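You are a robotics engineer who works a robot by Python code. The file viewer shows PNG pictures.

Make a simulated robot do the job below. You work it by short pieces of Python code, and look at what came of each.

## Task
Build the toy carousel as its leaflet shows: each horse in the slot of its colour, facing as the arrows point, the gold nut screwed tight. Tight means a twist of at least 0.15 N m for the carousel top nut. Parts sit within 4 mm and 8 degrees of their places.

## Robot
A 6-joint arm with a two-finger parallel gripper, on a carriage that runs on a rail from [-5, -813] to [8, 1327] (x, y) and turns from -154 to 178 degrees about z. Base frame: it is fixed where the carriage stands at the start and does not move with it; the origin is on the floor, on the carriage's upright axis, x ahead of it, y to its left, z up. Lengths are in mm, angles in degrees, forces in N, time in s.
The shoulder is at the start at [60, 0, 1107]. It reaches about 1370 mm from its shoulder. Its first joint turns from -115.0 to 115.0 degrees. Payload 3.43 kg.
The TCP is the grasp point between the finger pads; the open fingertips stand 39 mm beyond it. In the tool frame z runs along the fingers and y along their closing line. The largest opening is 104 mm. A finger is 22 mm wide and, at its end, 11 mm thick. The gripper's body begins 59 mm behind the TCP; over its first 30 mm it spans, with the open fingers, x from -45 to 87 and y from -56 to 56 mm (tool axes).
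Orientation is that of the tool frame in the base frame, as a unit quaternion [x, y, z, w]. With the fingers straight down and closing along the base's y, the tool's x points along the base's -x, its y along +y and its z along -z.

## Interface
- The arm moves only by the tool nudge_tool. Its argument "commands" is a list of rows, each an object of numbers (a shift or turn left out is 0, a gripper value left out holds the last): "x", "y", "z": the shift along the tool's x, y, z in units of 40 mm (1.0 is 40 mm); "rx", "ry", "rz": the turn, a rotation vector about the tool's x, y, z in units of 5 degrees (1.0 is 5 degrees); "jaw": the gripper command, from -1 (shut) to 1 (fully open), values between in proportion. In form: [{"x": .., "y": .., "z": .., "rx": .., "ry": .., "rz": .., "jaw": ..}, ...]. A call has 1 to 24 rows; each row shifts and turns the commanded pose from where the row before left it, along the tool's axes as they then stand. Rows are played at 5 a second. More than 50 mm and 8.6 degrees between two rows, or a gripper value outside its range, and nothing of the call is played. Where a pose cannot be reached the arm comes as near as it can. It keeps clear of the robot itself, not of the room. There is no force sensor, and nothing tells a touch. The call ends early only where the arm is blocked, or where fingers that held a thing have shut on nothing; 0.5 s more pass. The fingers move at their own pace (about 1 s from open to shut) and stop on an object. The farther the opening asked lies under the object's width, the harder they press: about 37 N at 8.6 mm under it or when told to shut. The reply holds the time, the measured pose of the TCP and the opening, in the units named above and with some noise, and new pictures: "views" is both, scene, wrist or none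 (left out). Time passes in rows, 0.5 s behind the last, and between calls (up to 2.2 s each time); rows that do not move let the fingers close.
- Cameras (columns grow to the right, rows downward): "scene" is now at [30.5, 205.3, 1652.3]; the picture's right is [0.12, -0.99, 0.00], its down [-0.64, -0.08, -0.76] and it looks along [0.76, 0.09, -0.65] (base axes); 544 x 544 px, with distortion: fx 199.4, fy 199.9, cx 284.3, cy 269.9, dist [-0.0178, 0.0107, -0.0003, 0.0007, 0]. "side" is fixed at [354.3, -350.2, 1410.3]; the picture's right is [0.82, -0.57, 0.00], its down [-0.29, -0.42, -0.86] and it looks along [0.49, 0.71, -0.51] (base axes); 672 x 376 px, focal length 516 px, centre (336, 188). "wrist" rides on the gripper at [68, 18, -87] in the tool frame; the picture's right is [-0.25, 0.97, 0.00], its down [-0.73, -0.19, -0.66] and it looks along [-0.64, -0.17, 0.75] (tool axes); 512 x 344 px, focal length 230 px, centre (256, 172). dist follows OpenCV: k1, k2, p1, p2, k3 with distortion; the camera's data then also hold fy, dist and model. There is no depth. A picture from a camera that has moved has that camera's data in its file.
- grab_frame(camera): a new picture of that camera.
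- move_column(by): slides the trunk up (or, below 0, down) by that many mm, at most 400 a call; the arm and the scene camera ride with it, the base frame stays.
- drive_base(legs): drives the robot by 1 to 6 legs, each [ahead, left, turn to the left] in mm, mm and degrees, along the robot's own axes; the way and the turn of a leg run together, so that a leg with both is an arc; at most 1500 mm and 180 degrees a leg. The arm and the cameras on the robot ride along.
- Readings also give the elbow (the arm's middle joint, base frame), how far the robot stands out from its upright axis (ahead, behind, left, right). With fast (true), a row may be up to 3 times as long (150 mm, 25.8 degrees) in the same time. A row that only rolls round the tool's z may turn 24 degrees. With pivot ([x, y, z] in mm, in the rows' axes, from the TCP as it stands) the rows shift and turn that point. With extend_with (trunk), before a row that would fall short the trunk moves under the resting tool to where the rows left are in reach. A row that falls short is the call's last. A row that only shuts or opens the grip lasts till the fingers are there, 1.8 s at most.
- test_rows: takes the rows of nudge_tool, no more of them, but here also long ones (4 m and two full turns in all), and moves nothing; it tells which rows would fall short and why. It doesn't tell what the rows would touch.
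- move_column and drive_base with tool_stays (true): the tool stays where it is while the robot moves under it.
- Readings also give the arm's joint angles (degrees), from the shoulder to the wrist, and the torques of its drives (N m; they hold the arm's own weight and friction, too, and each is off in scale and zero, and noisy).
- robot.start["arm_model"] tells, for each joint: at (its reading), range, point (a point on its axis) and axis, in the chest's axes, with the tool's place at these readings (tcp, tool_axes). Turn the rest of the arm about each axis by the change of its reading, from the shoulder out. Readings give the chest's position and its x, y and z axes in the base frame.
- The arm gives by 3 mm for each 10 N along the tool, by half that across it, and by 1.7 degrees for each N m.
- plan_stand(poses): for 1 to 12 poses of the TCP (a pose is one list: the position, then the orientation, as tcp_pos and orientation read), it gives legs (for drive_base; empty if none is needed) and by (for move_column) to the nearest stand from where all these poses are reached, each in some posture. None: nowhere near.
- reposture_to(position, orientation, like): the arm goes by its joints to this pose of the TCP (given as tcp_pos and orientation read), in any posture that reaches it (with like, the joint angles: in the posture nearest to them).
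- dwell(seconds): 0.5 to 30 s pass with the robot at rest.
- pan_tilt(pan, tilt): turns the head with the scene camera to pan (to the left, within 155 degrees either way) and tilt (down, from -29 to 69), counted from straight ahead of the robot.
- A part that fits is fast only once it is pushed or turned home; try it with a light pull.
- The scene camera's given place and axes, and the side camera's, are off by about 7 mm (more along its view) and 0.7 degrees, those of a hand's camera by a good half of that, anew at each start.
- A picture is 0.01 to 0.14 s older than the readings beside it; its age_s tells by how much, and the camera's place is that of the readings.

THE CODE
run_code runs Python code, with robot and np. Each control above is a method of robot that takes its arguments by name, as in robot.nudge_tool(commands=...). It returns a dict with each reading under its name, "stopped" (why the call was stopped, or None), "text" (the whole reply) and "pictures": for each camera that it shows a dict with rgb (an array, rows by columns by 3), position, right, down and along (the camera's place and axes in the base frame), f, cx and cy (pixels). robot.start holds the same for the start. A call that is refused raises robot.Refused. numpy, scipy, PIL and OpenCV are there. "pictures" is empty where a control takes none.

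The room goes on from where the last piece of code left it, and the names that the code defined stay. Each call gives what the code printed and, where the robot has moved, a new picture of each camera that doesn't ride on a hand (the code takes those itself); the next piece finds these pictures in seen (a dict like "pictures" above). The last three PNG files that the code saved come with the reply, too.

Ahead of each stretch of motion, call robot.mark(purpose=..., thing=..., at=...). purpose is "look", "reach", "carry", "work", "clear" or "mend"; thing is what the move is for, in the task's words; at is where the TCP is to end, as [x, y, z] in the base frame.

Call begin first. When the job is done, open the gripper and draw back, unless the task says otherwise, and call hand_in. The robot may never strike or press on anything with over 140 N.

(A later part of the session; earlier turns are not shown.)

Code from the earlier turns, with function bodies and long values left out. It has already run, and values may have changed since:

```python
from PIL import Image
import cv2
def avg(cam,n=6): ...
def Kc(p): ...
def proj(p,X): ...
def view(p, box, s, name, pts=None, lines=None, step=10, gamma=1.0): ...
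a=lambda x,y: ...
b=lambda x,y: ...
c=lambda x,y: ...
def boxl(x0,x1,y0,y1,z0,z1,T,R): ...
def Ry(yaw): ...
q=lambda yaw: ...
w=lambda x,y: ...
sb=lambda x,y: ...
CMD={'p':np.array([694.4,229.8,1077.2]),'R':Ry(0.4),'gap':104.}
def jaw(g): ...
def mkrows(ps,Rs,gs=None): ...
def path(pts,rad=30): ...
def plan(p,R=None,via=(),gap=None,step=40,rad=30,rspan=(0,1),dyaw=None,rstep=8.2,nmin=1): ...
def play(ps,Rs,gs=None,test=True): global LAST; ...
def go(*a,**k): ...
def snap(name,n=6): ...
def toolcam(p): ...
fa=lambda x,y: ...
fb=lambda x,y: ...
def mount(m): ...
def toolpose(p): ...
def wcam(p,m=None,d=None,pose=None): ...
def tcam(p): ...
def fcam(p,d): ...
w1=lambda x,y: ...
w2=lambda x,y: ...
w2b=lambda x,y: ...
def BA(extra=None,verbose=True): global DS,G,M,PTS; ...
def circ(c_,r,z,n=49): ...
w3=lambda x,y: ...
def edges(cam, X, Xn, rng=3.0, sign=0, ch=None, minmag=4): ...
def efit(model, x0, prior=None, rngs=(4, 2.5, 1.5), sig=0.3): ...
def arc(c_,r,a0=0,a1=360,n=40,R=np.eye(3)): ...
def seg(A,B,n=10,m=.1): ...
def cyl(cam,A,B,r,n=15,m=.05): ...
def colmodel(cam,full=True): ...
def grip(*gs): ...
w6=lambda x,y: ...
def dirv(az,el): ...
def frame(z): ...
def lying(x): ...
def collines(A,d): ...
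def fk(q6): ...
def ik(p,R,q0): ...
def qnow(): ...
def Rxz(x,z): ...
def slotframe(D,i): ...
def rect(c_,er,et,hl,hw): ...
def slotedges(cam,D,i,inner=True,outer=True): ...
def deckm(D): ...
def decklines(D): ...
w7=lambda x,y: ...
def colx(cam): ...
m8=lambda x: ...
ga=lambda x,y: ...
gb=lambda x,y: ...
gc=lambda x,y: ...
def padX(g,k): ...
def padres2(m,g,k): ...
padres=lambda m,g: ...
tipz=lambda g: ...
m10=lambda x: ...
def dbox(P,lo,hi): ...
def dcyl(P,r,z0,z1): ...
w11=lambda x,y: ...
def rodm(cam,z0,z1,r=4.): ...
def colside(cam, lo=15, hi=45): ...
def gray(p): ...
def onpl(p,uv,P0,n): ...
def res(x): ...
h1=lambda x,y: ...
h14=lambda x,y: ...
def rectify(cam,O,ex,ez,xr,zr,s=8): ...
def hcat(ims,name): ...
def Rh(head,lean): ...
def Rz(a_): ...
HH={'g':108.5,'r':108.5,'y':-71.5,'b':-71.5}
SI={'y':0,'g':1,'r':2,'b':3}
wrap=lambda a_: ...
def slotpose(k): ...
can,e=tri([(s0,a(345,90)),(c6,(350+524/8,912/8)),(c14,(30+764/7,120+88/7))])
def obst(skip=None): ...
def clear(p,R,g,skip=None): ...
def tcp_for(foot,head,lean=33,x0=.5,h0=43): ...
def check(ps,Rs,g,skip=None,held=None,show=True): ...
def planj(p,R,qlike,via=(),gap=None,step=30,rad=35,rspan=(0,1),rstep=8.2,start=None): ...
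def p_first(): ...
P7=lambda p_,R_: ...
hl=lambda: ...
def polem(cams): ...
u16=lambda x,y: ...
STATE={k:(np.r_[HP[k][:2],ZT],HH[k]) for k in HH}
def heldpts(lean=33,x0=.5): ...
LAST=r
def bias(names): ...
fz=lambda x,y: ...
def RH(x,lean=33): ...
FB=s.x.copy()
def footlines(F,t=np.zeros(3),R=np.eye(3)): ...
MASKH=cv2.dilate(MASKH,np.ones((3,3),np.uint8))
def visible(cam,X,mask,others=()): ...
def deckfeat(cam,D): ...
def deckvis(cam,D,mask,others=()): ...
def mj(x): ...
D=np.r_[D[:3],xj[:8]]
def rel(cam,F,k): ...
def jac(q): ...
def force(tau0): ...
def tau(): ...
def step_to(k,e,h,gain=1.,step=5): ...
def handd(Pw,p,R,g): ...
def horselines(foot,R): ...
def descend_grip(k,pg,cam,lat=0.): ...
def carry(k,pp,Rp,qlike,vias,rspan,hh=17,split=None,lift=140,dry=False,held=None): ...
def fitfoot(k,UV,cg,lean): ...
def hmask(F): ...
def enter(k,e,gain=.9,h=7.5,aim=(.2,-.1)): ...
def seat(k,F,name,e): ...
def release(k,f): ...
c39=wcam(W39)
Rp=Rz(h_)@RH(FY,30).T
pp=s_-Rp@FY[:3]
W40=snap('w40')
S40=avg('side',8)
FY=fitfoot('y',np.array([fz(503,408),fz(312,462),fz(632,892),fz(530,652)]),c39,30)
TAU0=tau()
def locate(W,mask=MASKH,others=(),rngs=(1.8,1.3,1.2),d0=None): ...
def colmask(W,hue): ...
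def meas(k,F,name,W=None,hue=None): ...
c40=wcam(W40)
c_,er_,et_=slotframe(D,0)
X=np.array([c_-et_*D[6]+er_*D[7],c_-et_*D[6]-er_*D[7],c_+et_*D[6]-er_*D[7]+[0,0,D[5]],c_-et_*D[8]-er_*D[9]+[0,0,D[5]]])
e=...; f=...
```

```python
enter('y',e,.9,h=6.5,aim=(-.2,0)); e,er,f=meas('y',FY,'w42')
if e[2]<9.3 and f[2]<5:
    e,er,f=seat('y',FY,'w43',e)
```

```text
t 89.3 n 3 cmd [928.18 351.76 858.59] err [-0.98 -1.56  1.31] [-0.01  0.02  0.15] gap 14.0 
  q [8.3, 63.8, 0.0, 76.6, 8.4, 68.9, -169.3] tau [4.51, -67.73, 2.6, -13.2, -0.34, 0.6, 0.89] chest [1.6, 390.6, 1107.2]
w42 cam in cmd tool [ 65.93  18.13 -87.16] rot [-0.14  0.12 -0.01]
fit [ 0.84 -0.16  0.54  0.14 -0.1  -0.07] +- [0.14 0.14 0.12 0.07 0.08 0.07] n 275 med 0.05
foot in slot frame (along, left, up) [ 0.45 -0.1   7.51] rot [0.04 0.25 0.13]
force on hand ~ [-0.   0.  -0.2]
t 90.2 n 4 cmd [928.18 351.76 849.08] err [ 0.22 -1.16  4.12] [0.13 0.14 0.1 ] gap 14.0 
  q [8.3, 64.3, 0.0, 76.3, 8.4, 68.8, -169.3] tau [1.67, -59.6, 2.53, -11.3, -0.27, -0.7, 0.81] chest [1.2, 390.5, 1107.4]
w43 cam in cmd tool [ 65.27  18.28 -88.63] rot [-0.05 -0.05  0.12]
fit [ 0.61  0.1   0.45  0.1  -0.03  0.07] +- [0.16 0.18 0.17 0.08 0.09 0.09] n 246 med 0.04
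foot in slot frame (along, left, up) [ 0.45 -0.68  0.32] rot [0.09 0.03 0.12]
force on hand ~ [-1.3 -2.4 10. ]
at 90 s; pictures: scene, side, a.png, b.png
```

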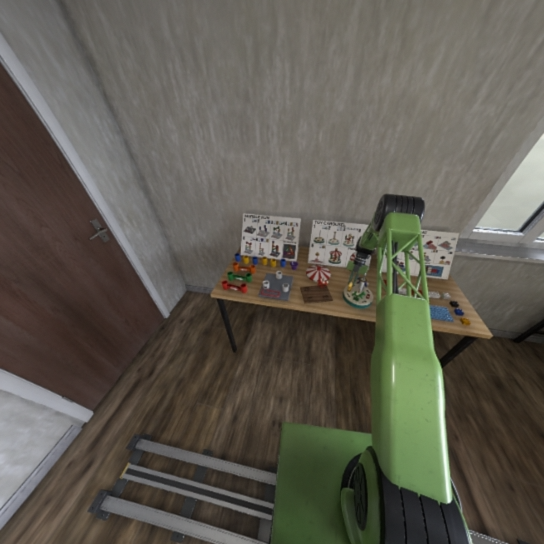

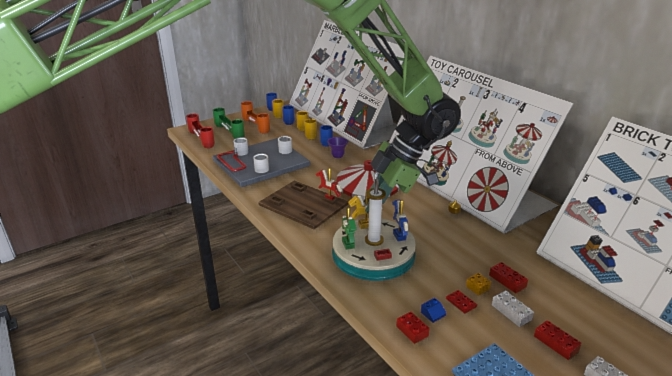

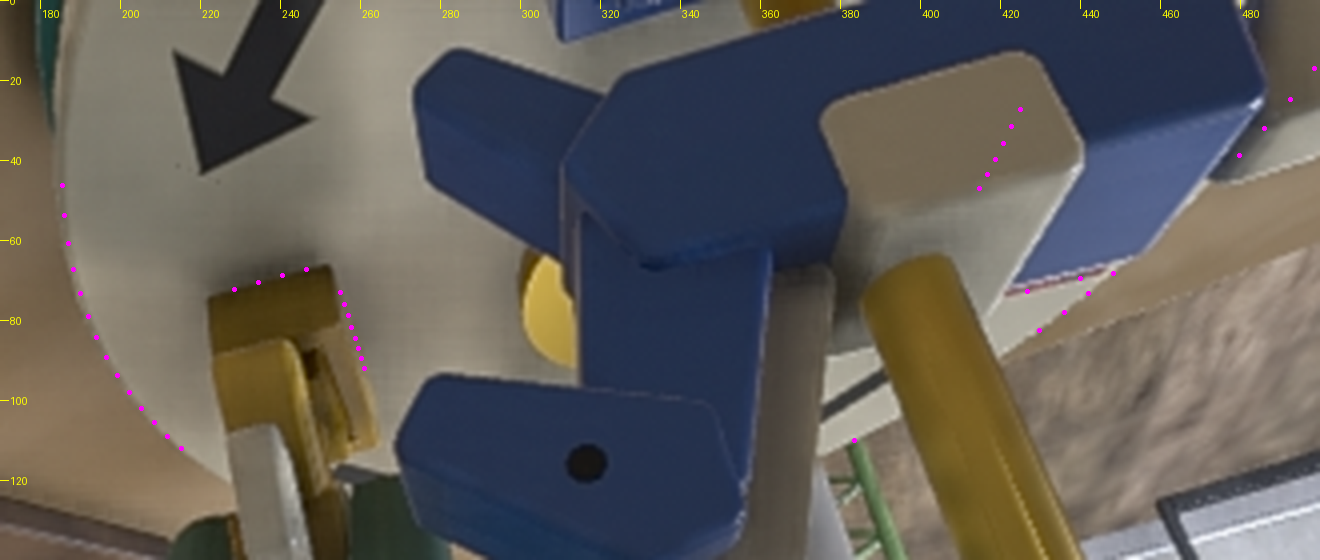

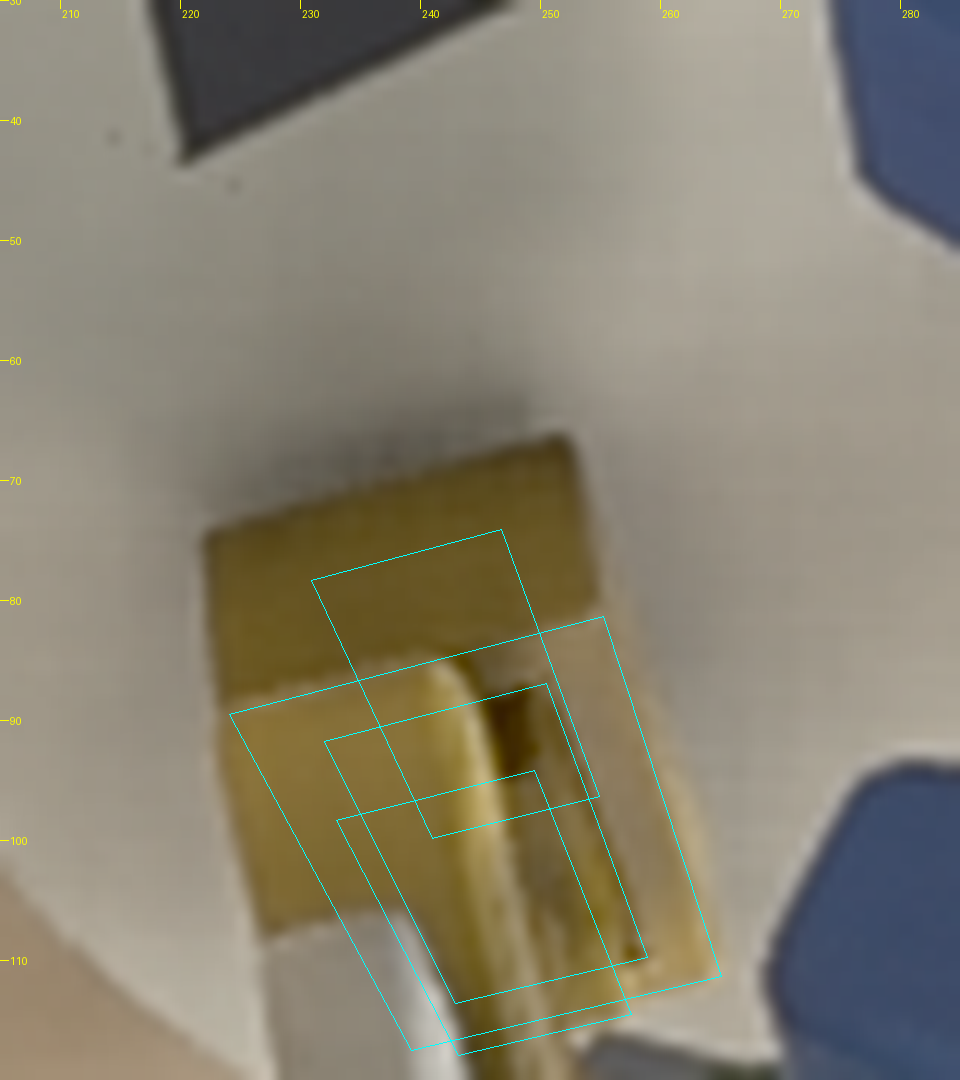

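```python
release('y',f)
W44=snap('w44',4); view(W44,(180,30,420,240),4,'a.png',gamma=.8)
CH=np.array(LAST['chest position'])
for ln,x0 in ((30,-1),(33,.5)):
    p2,R2=tcp_for(*slotpose('r'),ln,x0,40); print(ln,clear(p2,R2,27,'r'),clear(*tcp_for(*STATE['r'],ln,x0),32,'r'),ik(p2,R2,[10,55,110,15,-20,0])[0])
pg,Rg=tcp_for(*STATE['r'],30,-1); hov=pg+[0,1,28]
pl=planj(hov,Rg,[38,50,-140],via=[CMD['p']+[0,2,110],hov+[5,-15,95]],rad=40,step=32,rspan=(.25,.8))
check(pl[0],pl[1],28)
```

```text
t 90.9 n 2 cmd [928.18 351.76 852.12] err [ 0.32 -0.66  0.98] [-0.12  0.18  0.05] gap 26.6 
  q [8.3, 64.3, 0.0, 76.3, 8.3, 68.9, -169.2] tau [4.59, -67.14, 2.86, -13.02, -0.42, 0.23, 0.8] chest [1.5, 390.6, 1107.1]
w44 cam in cmd tool [ 66.8   17.74 -86.  ] rot [-0.17 -0.09  0.16]
30 (np.float64(11.3), 'col', 'body') (np.float64(20.8), 'y', 'cam') [ 11.38  53.13 116.27  19.1  -19.8   -6.93]
33 (np.float64(10.3), 'g', 'fing') (np.float64(18.1), 'y', 'cam') [ 11.21  53.46 117.36  17.39 -24.14  -5.03]
wrist [   8.   60.   77.    8.   73. -168.] -> [   4.   56.   87.   37.   53. -135.] rows 12
[928. 352. 868.] [   8.   63.   76.    8.   69. -169.] 6.1 ('y', 'fing') 
[928. 353. 899.] [   8.   61.   77.    8.   71. -169.] 8.2 ('col', 'fing') 
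[928. 354. 930.] [   8.   60.   77.    8.   73. -169.] 9.2 ('col', 'fing') 
[929. 364. 952.] [   8.   57.   79.   12.   70. -164.] 27.4 ('col', 'fing') 
[931. 391. 959.] [   8.   56.   81.   17.   67. -158.] 48.3 ('y', 'fing') 
[933. 419. 958.] [   7.   56.   82.   22.   63. -153.] 62.8 ('y', 'fing') 
[935. 447. 956.] [   5.   55.   84.   26.   60. -148.] 77.4 ('rod', 'cam') 
[937. 473. 949.] [   4.   55.   86.   31.   57. -142.] 74.7 ('r', 'fing') 
[937. 489. 930.] [   4.   56.   87.   35.   54. -138.] 52.9 ('r', 'fing') 
[936. 496. 904.] [   4.   57.   88.   37.   52. -136.] 28.6 ('r', 'fing') 
[934. 501. 873.] [   3.   59.   88.   38.   50. -138.] 13.7 ('r', 'fing') 
[934. 503. 858.] [   3.   60.   88.   39.   49. -138.] 11.2 ('r', 'fing') 
every row is in reach
at 91 s; pictures: scene, side, a.png
```

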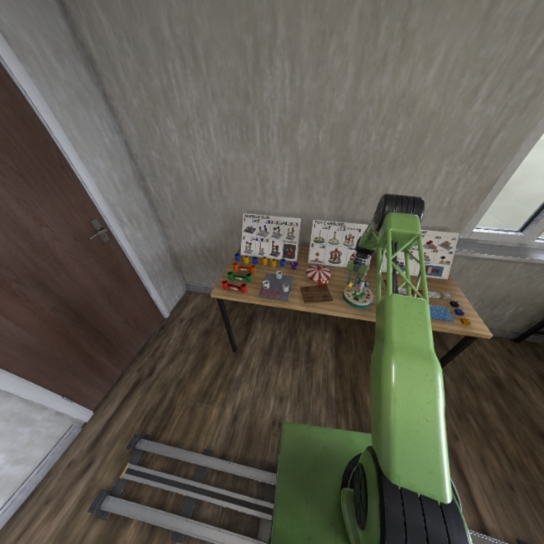

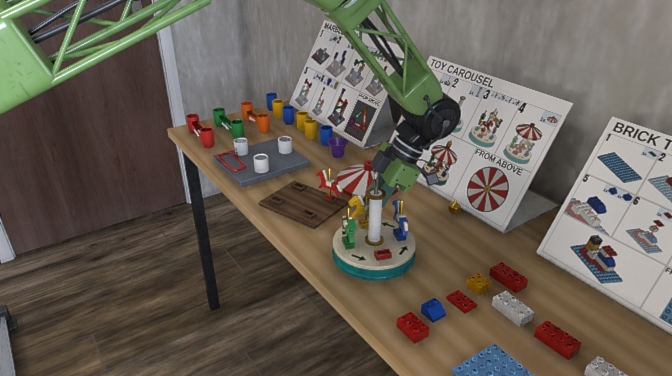

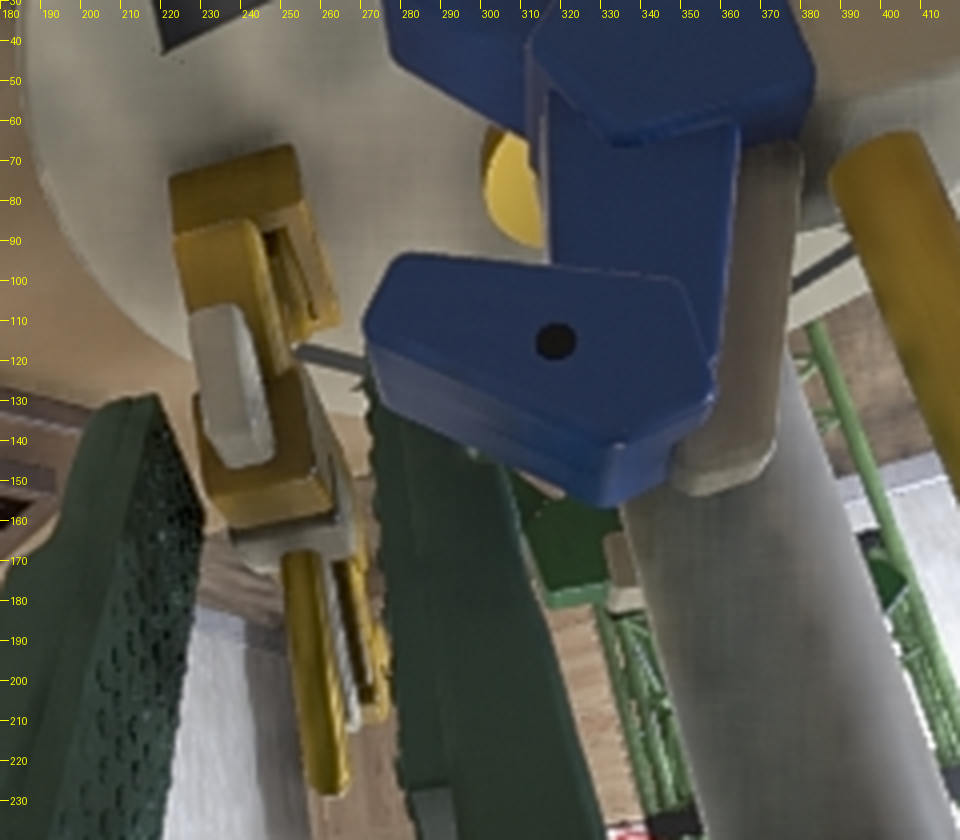

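```python
robot.mark(purpose='reach',thing='red horse',at=list(pg))
play(pl[0],pl[1],[None]*5+[32]*(len(pl[0])-5))
W45=snap('w45'); S45=avg('side',6); c45=wcam(W45)
view(c45,(190,0,320,210),6,'a.png',gamma=.7,lines=horselines(STATE['r'][0],Rz(HH['r'])))
view(c45,(0,0,512,344),2.5,'b.png',step=20,pts=[can])
view(fcam(S45,DS),(280,90,440,280),6,'c.png',lines=decklines(D)[:1])
```

```text
t 93.9 n 12 cmd [933.67 503.25 857.92] err [-0.87 -1.65  0.48] [0.05 0.09 0.06] gap 31.6 
  q [3.2, 60.2, 0.0, 87.8, 38.7, 49.5, -138.4] tau [4.53, -64.15, 2.76, -12.04, -0.37, 0.17, 0.94] chest [1.8, 390.6, 1107.2]
w45 cam in cmd tool [ 67.69  18.   -86.98] rot [-0.26 -0.01 -0.06]
at 94 s; pictures: scene, side, a.png, b.png, c.png
```

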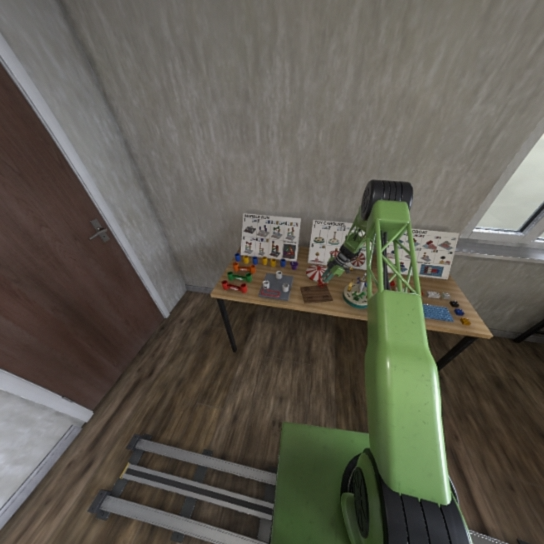

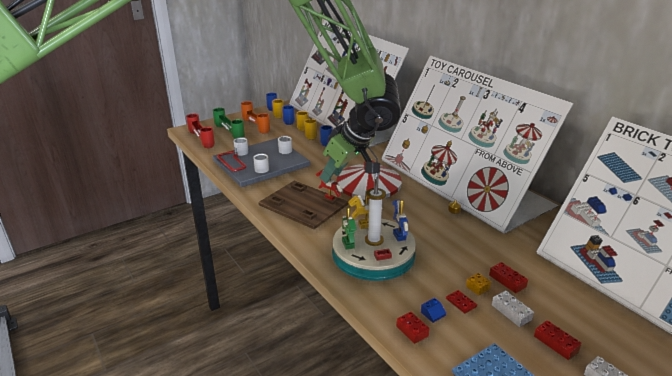

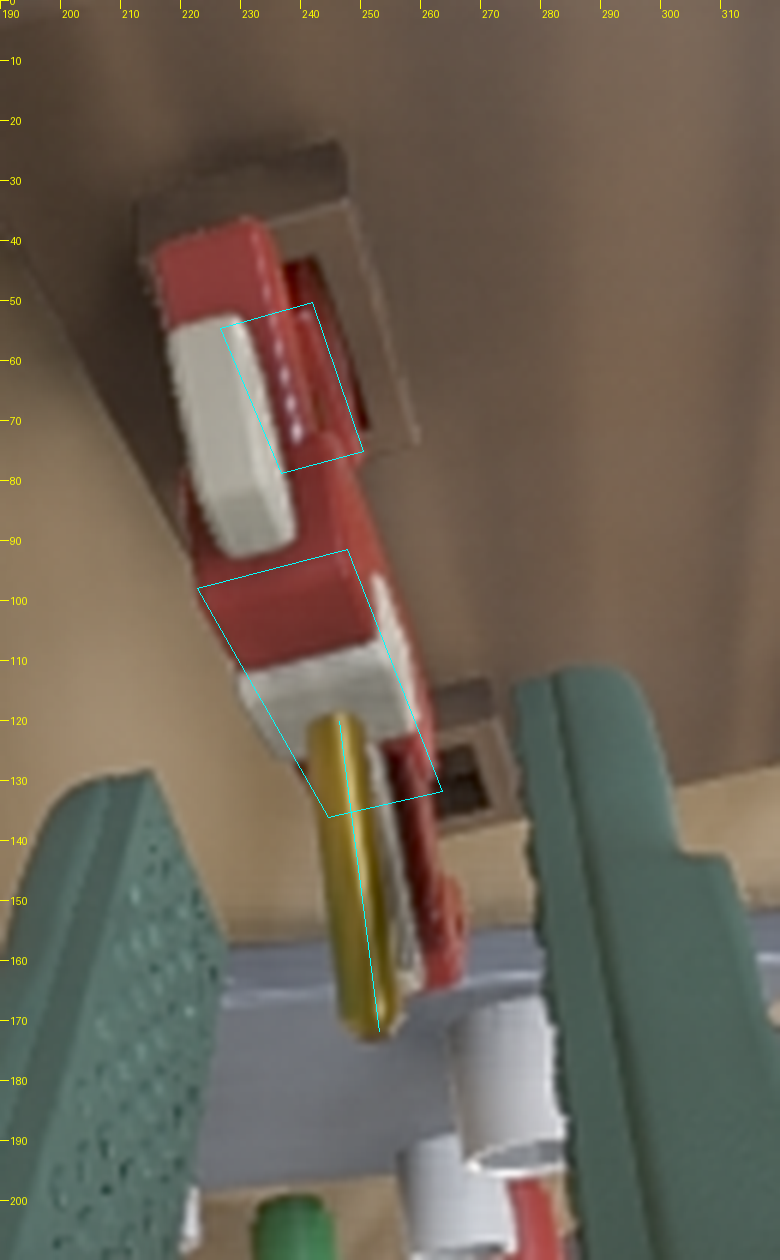

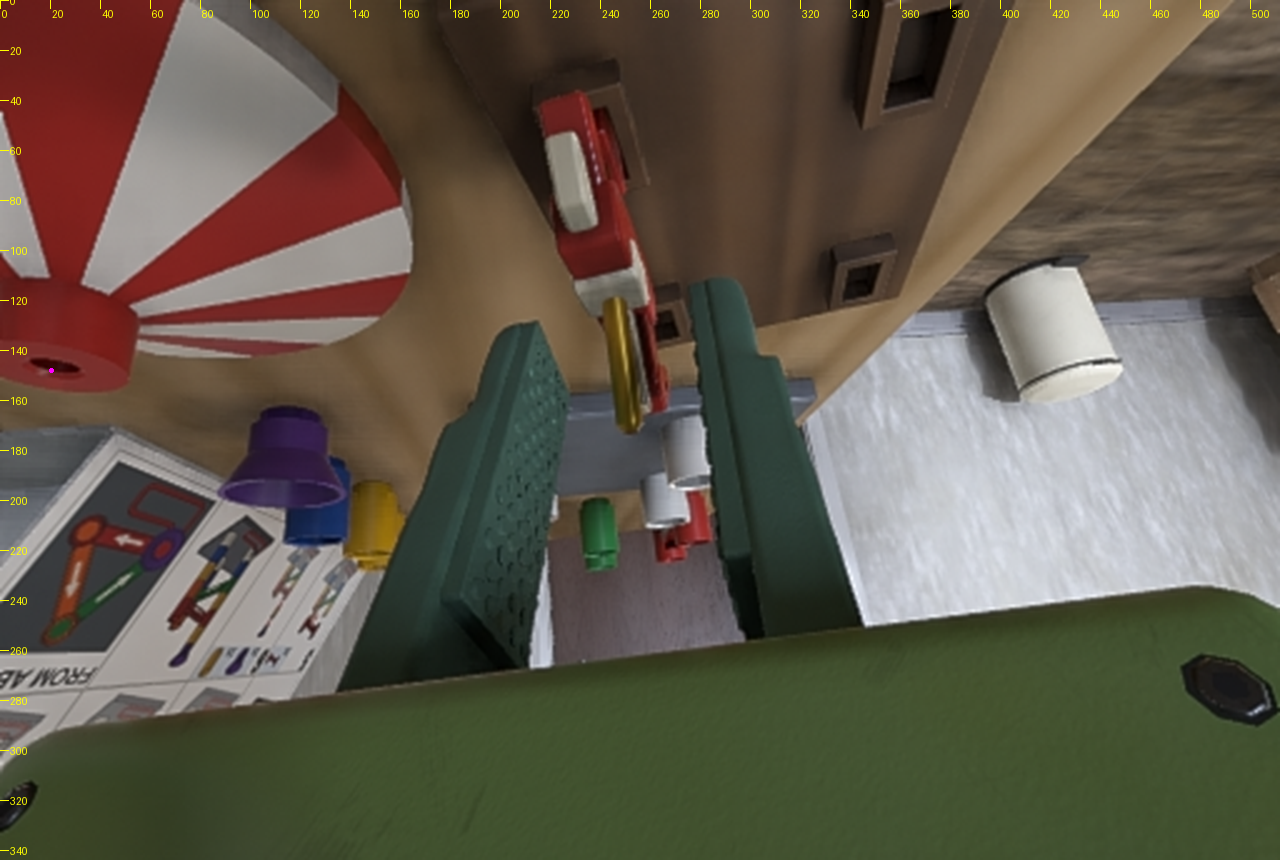

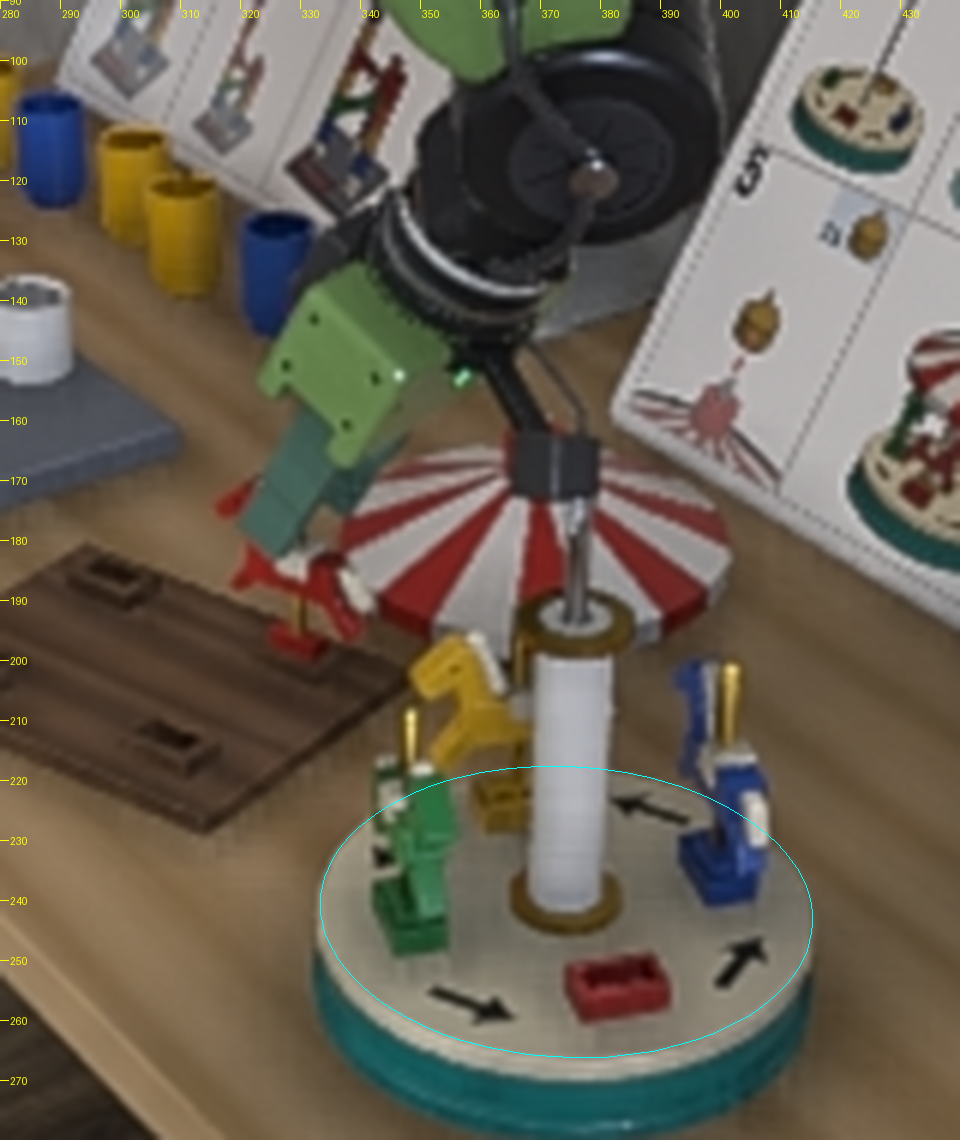

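```python
r=descend_grip('r',pg,c45,-.5)
W46=snap('w46'); c46=wcam(W46)
view(c46,(190,30,320,240),6,'a.png',gamma=.7,lines=horselines(STATE['r'][0],Rz(HH['r'])))
ft=(STATE['r'][0]+[0,0,3.1]-c46['t'])@c46['Rt']; print(ft)
FR=np.r_[ft[0],0,ft[2],0,0,0,FB[6:9],30]
s_,h_=slotpose('r'); Rp=Rz(h_)@RH(FR,30).T; pp=s_-Rp@FR[:3]; print(pp,h_)
vr=[[812,335,975],pp+[-8,-5,112]]
carry('r',pp,Rp,[19,-20,-7],vr,(.15,.82),lift=130,dry=True,held=heldpts(30,-1))
```

```text
err [-0.56 -0.54  0.25]
t 95.8 n 6 cmd [934.53 502.78 829.74] err [-2.23 -1.08  0.56] [0.05 0.09 0.06] gap 14.0 
  q [3.2, 62.0, 0.0, 87.4, 39.5, 48.4, -139.7] tau [4.34, -64.49, 3.05, -11.97, -0.32, 0.24, 0.91] chest [1.6, 390.6, 1107.2]
w46 cam in cmd tool [ 67.48  18.89 -87.87] rot [-0.16 -0.03 -0.04]
[19.62 -0.78 58.42]
[865.44 259.34 855.07] -20.64581723286915
wrist [   3.   57.   88.   37.   52. -136.] -> [ 11.  44. 118.  29. -14. -17.] rows 23
[935. 503. 833.] [   3.   62.   87.   39.   48. -139.] 22.6 ('y', 'cam') (52.7, 'can')
[935. 503. 841.] [   3.   62.   87.   39.   49. -139.] 23.7 ('y', 'cam') (53.2, 'can')
[935. 503. 855.] [   3.   61.   87.   39.   49. -138.] 26.1 ('y', 'cam') (56.9, 'can')
[935. 503. 882.] [   3.   59.   88.   38.   51. -137.] 34.7 ('y', 'cam') (72.2, 'can')
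[935. 503. 910.] [   3.   57.   88.   37.   52. -136.] 50.8 ('y', 'cam') (93.3, 'can')
[934. 502. 932.] [   3.   55.   90.   37.   48. -129.] 73.3 ('y', 'cam') (111.4, 'can')
[929. 495. 950.] [   3.   52.   92.   36.   44. -121.] 79.7 ('rod', 'cam') (116.0, 'y')
[919. 482. 960.] [   3.   50.   95.   36.   40. -114.] 78.5 ('rod', 'cam') (107.6, 'y')
[908. 467. 963.] [   4.   49.   98.   35.   36. -107.] 70.7 ('rod', 'cam') (92.0, 'y')
[897. 451. 964.] [   4.   48.  101.   35.   32. -100.] 71.8 ('rod', 'cam') (75.2, 'y')
[886. 436. 966.] [  5.  47. 104.  34.  28. -93.] 82.2 ('rod', 'cam') (62.2, 'y')
[874. 420. 967.] [  5.  46. 106.  34.  24. -85.] 76.8 ('y', 'fing') (55.2, 'y')
[863. 404. 969.] [  6.  45. 109.  33.  20. -78.] 74.6 ('col', 'fing') (51.3, 'y')
[851. 389. 970.] [  6.  44. 111.  32.  16. -71.] 66.3 ('col', 'fing') (49.6, 'y')
[839. 373. 972.] [  7.  43. 114.  32.  12. -64.] 60.4 ('rod', 'fing') (46.2, 'g')
[829. 356. 973.] [  8.  42. 116.  31.   8. -56.] 52.8 ('rod', 'fing') (35.1, 'g')
[823. 337. 973.] [  8.  42. 117.  31.   4. -49.] 49.7 ('rod', 'fing') (26.2, 'g')
[824. 318. 973.] [  9.  42. 118.  30.   0. -42.] 48.9 ('rod', 'fing') (24.4, 'g')
[832. 300. 972.] [ 10.  42. 119.  30.  -4. -35.] 41.6 ('rod', 'fing') (21.0, 'rod')
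[841. 283. 970.] [ 11.  43. 118.  29.  -8. -27.] 28.4 ('rod', 'fing') (24.0, 'col')
[851. 267. 962.] [ 11.  44. 118.  29. -12. -20.] 26.9 ('rod', 'fing') (28.1, 'col')
[859. 257. 941.] [ 12.  46. 117.  26. -14. -15.] 23.2 ('col', 'fing') (34.9, 'col')
[862. 257. 913.] [ 12.  48. 117.  23. -16. -12.] 16.8 ('col', 'fing') (28.8, 'g')
[864. 259. 886.] [ 11.  51. 117.  21. -18.  -9.] 15.7 ('col', 'fing') (20.9, 'g')
[865. 259. 872.] [ 11.  52. 116.  20. -19.  -8.] 15.5 ('rod', 'body') (18.4, 'g')
every row is in reach
at 96 s; pictures: scene, side, a.png
```

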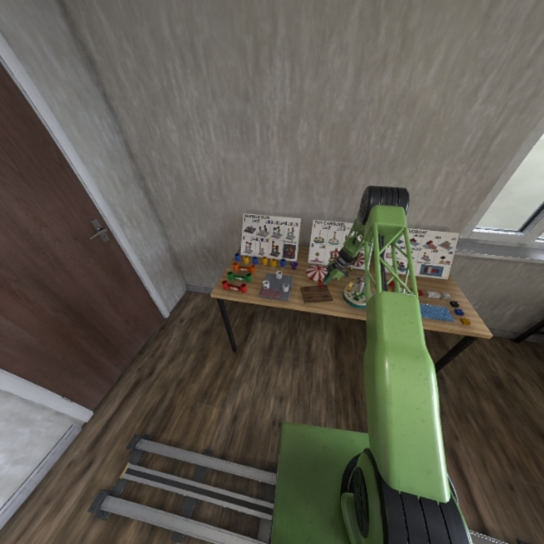

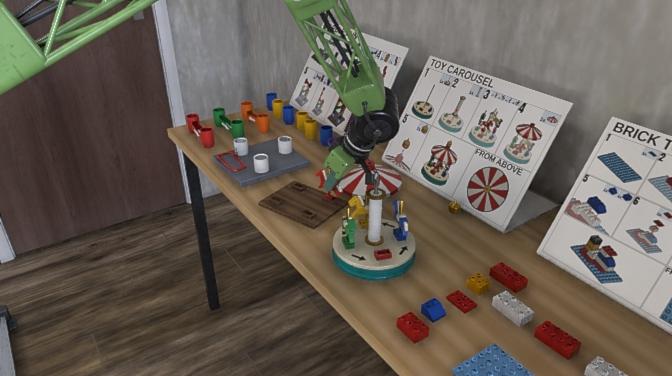

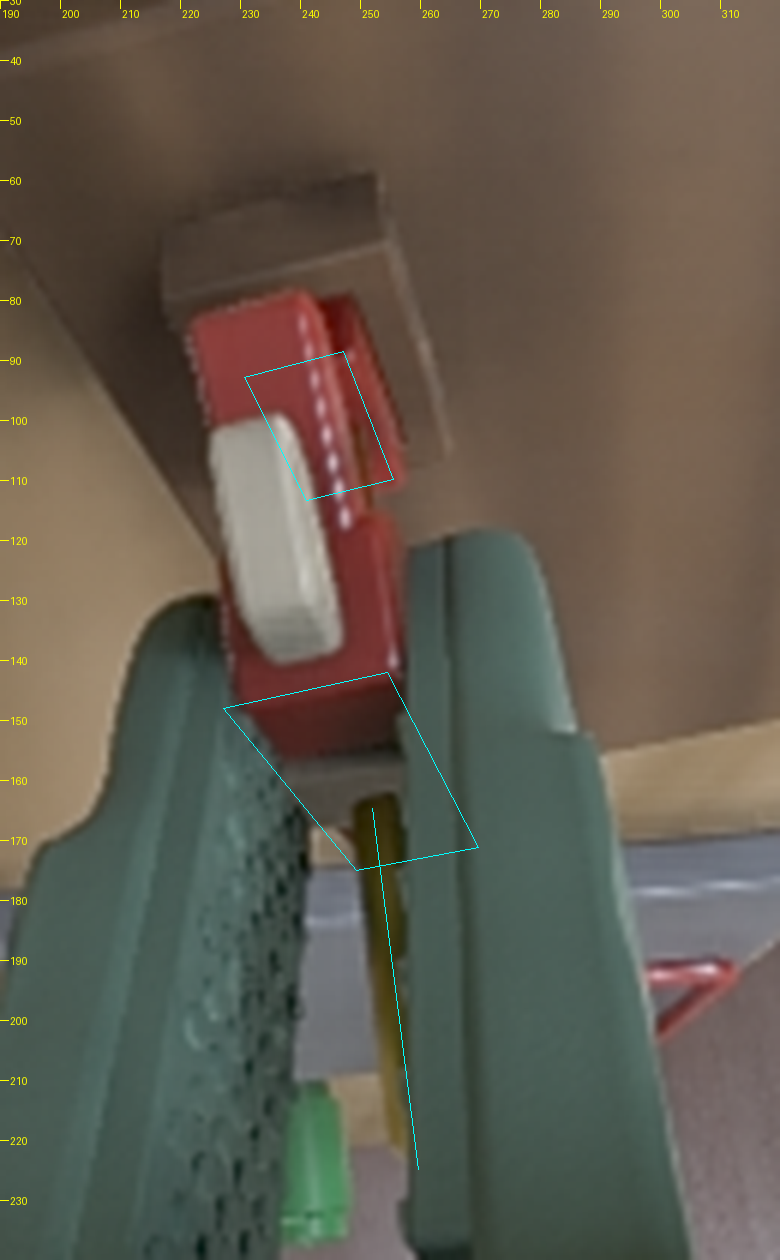

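```python
p0=CMD['p'].copy(); R_0=CMD['R']; p1=p0+[0,0,11]
ps,Rs,_=planj(pp+[.3,.8,16],Rp,[19,-20,-7],via=[p0+[0,0,130],[788,325,985],pp+[-12,-12,115]],rad=45,step=34,rspan=(.13,.82),start=(p1,R_0,qnow()),rstep=8.3)
ps=[p0+[0,0,3.5],p1]+ps; Rs=[R_0]*2+Rs
hp_=heldpts(30,-1); OB=np.vstack(list(obst('r').values()))
dm=[min(clear(p_,R_,14,'r')[0],np.linalg.norm((hp_@R_.T+p_)[:,None]-OB[None],axis=2).min()) for p_,R_ in zip(ps,Rs)]; print(len(ps),np.round(dm))
tr=robot.test_rows(commands=mkrows(ps,Rs))['text']; print(tr)
assert tr.startswith('every') and min(dm)>12
robot.mark(purpose='carry',thing='red horse',at=list(pp))
play(ps,Rs)
W47=snap('w47'); S47=avg('side',8); c47=wcam(W47)
view(c47,(0,0,512,344),2.5,'a.png',step=20,lines=decklines(D),gamma=.8)
view(c47,(205,40,285,130),12,'b.png',gamma=.7)
view(fcam(S47,DS),(310,130,450,280),7,'c.png')
```

```text
wrist [   3.   57.   88.   37.   52. -136.] -> [ 12.  44. 119.  27. -14. -16.] rows 22
24 [23. 24. 27. 39. 61. 77. 80. 74. 73. 68. 62. 60. 61. 55. 46. 45. 45. 40. 37. 37. 36. 21. 16. 16.]
every row is in reach
t 101.1 n 24 cmd [865.74 260.14 871.07] err [-2.94 -0.44 -3.97] [0.07 0.19 0.03] gap 14.0 
  q [11.3, 52.0, 0.0, 116.7, 20.3, -18.9, -8.1] tau [4.28, -55.19, 2.74, -7.6, -0.86, -1.03, 0.95] chest [1.3, 390.5, 1107.2]
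w47 cam in cmd tool [ 72.24  18.07 -85.63] rot [0.06 0.29 0.05]
at 101 s; pictures: scene, side, a.png, b.png, c.png
```

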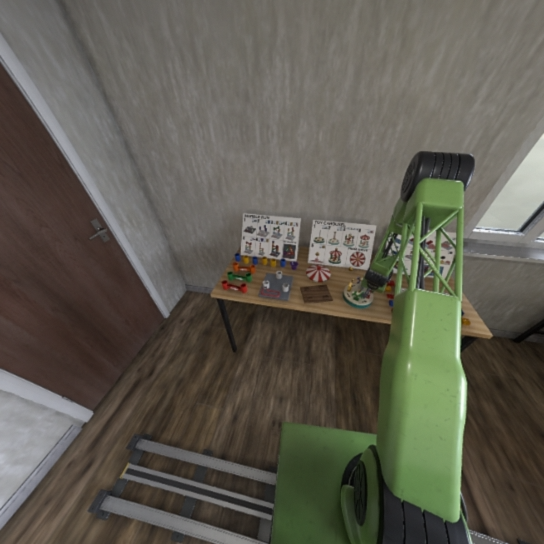

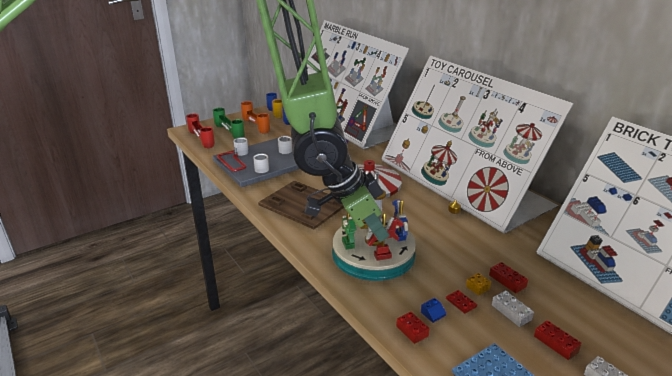

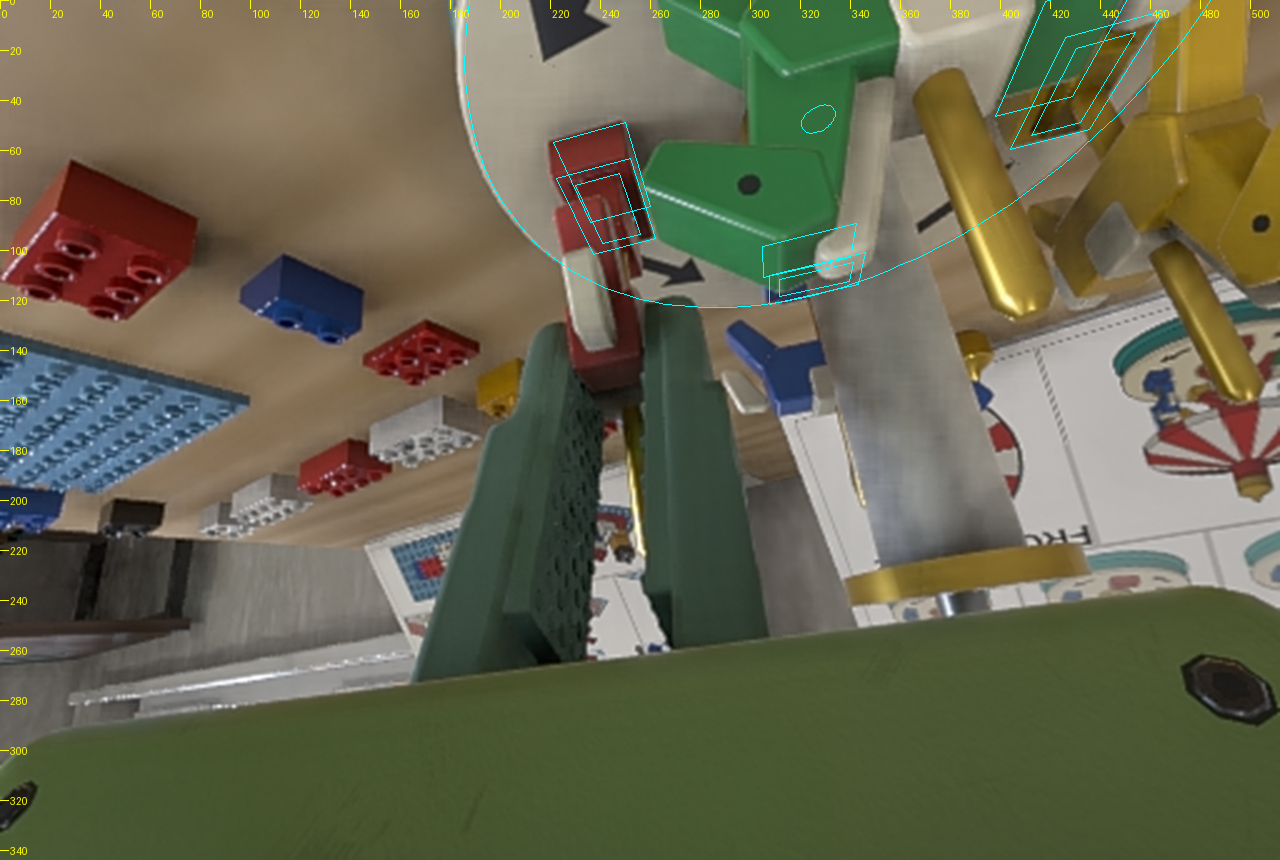

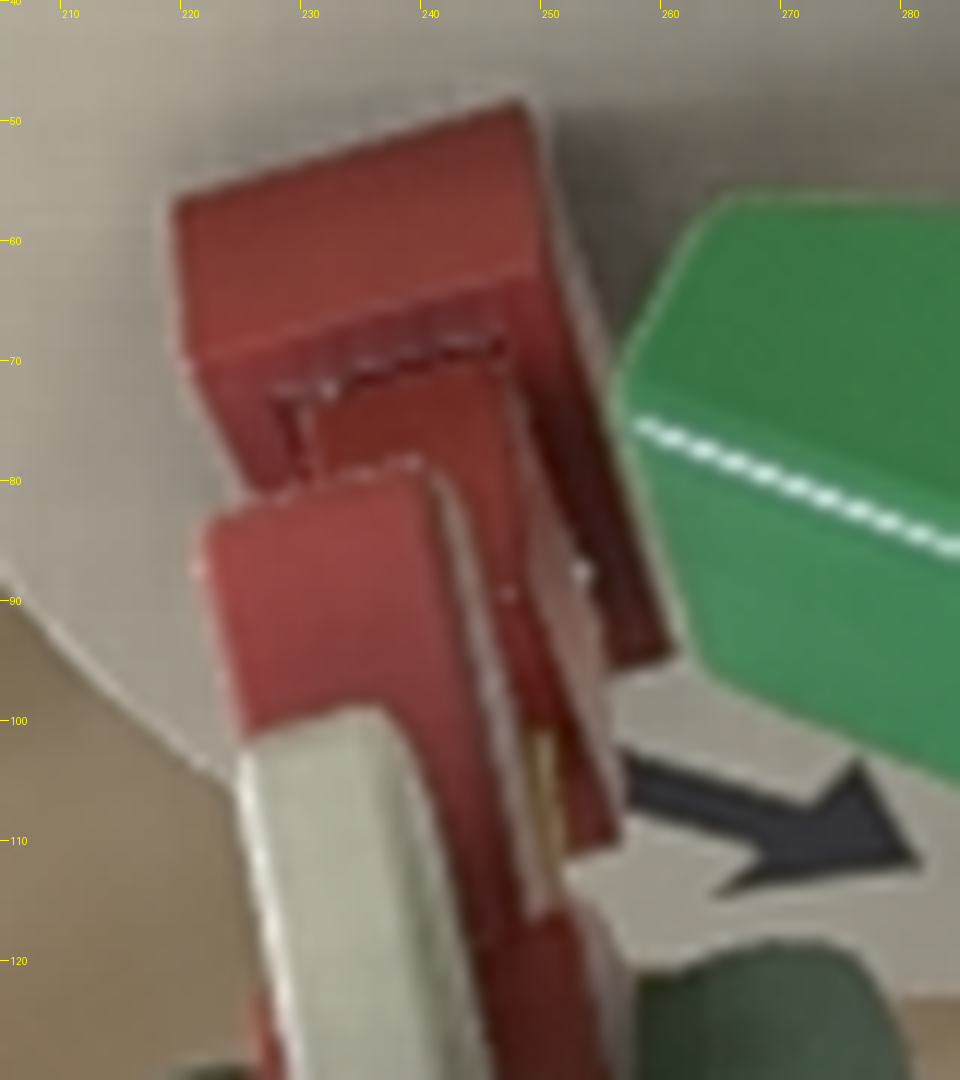

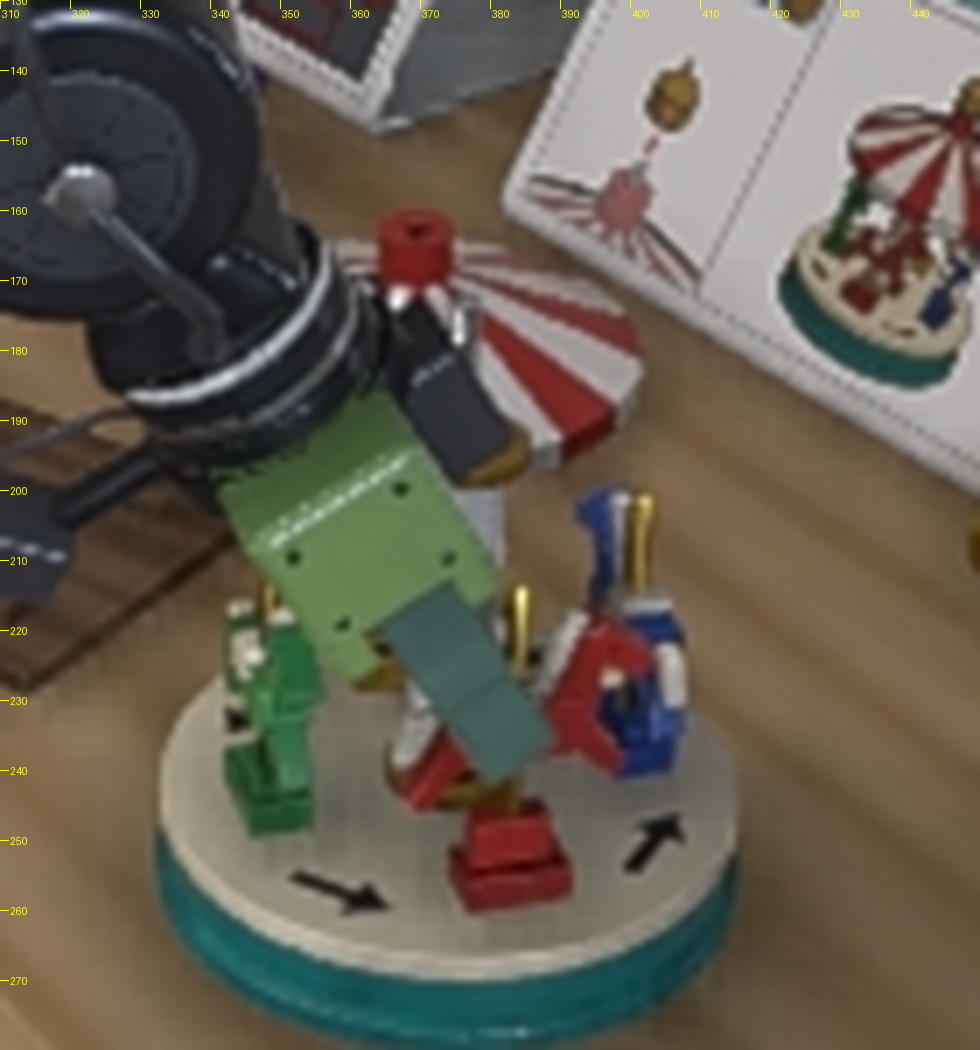

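```python
FR=fitfoot('r',np.array([fz(502,350),fz(309,402),fz(624,843),fz(526,590)]),c46,30)
locate.__defaults__=(MASKH,(),(2.6,1.6,1.2),None)
def meas(k,F,name,W=None):
    W=snap(name,4) if W is None else W
    mk=hmask(F)|colmask(W,68); mk[:55,355:]=1; mk[:,428:]=1
    c_,mm=locate(W,mk,others=[(STATE['g'][0][:2],5)]); e,er=rel(c_,F,k); f=force(TAU0)
    view(c_,(170,0,500,140),4,'a.png',gamma=.8,pts=np.vstack([m[1] for m in mm]),step=20)
    view(c_,(205,30,285,120),12,'b.png',gamma=.6,lines=footlines(F,c_['t'],c_['Rt'])[:2]+decklines(D)[3+3*SI[k]:5+3*SI[k]]); return e,er,f
TAU0=tau(); e,er,f=meas('r',FR,'w47',W47); c47=wcam(W47)
view(fcam(S47,DS),(368,238,398,263),30,'c.png',lines=decklines(D)[9:12]+footlines(FR,c47['t'],c47['Rt']),step=5)
```

```text
foot [18.99  0.2  58.59  0.18  0.02 -0.11] moved [ 0.63  0.98 -0.08] [-0.99 -0.03 -0.6  -0.16  0.53  0.28  0.77 -0.01]
fit [ 1.13  0.57 -0.1  -0.03 -0.02 -0.02] +- [0.15 0.2  0.21 0.07 0.08 0.09] n 253 med 0.08
foot in slot frame (along, left, up) [-1.56  0.95 12.08] rot [ 0.13  0.28 -0.2 ]
force on hand ~ [-0. -0. -0.]
at 101 s; pictures: a.png, b.png, c.png
```

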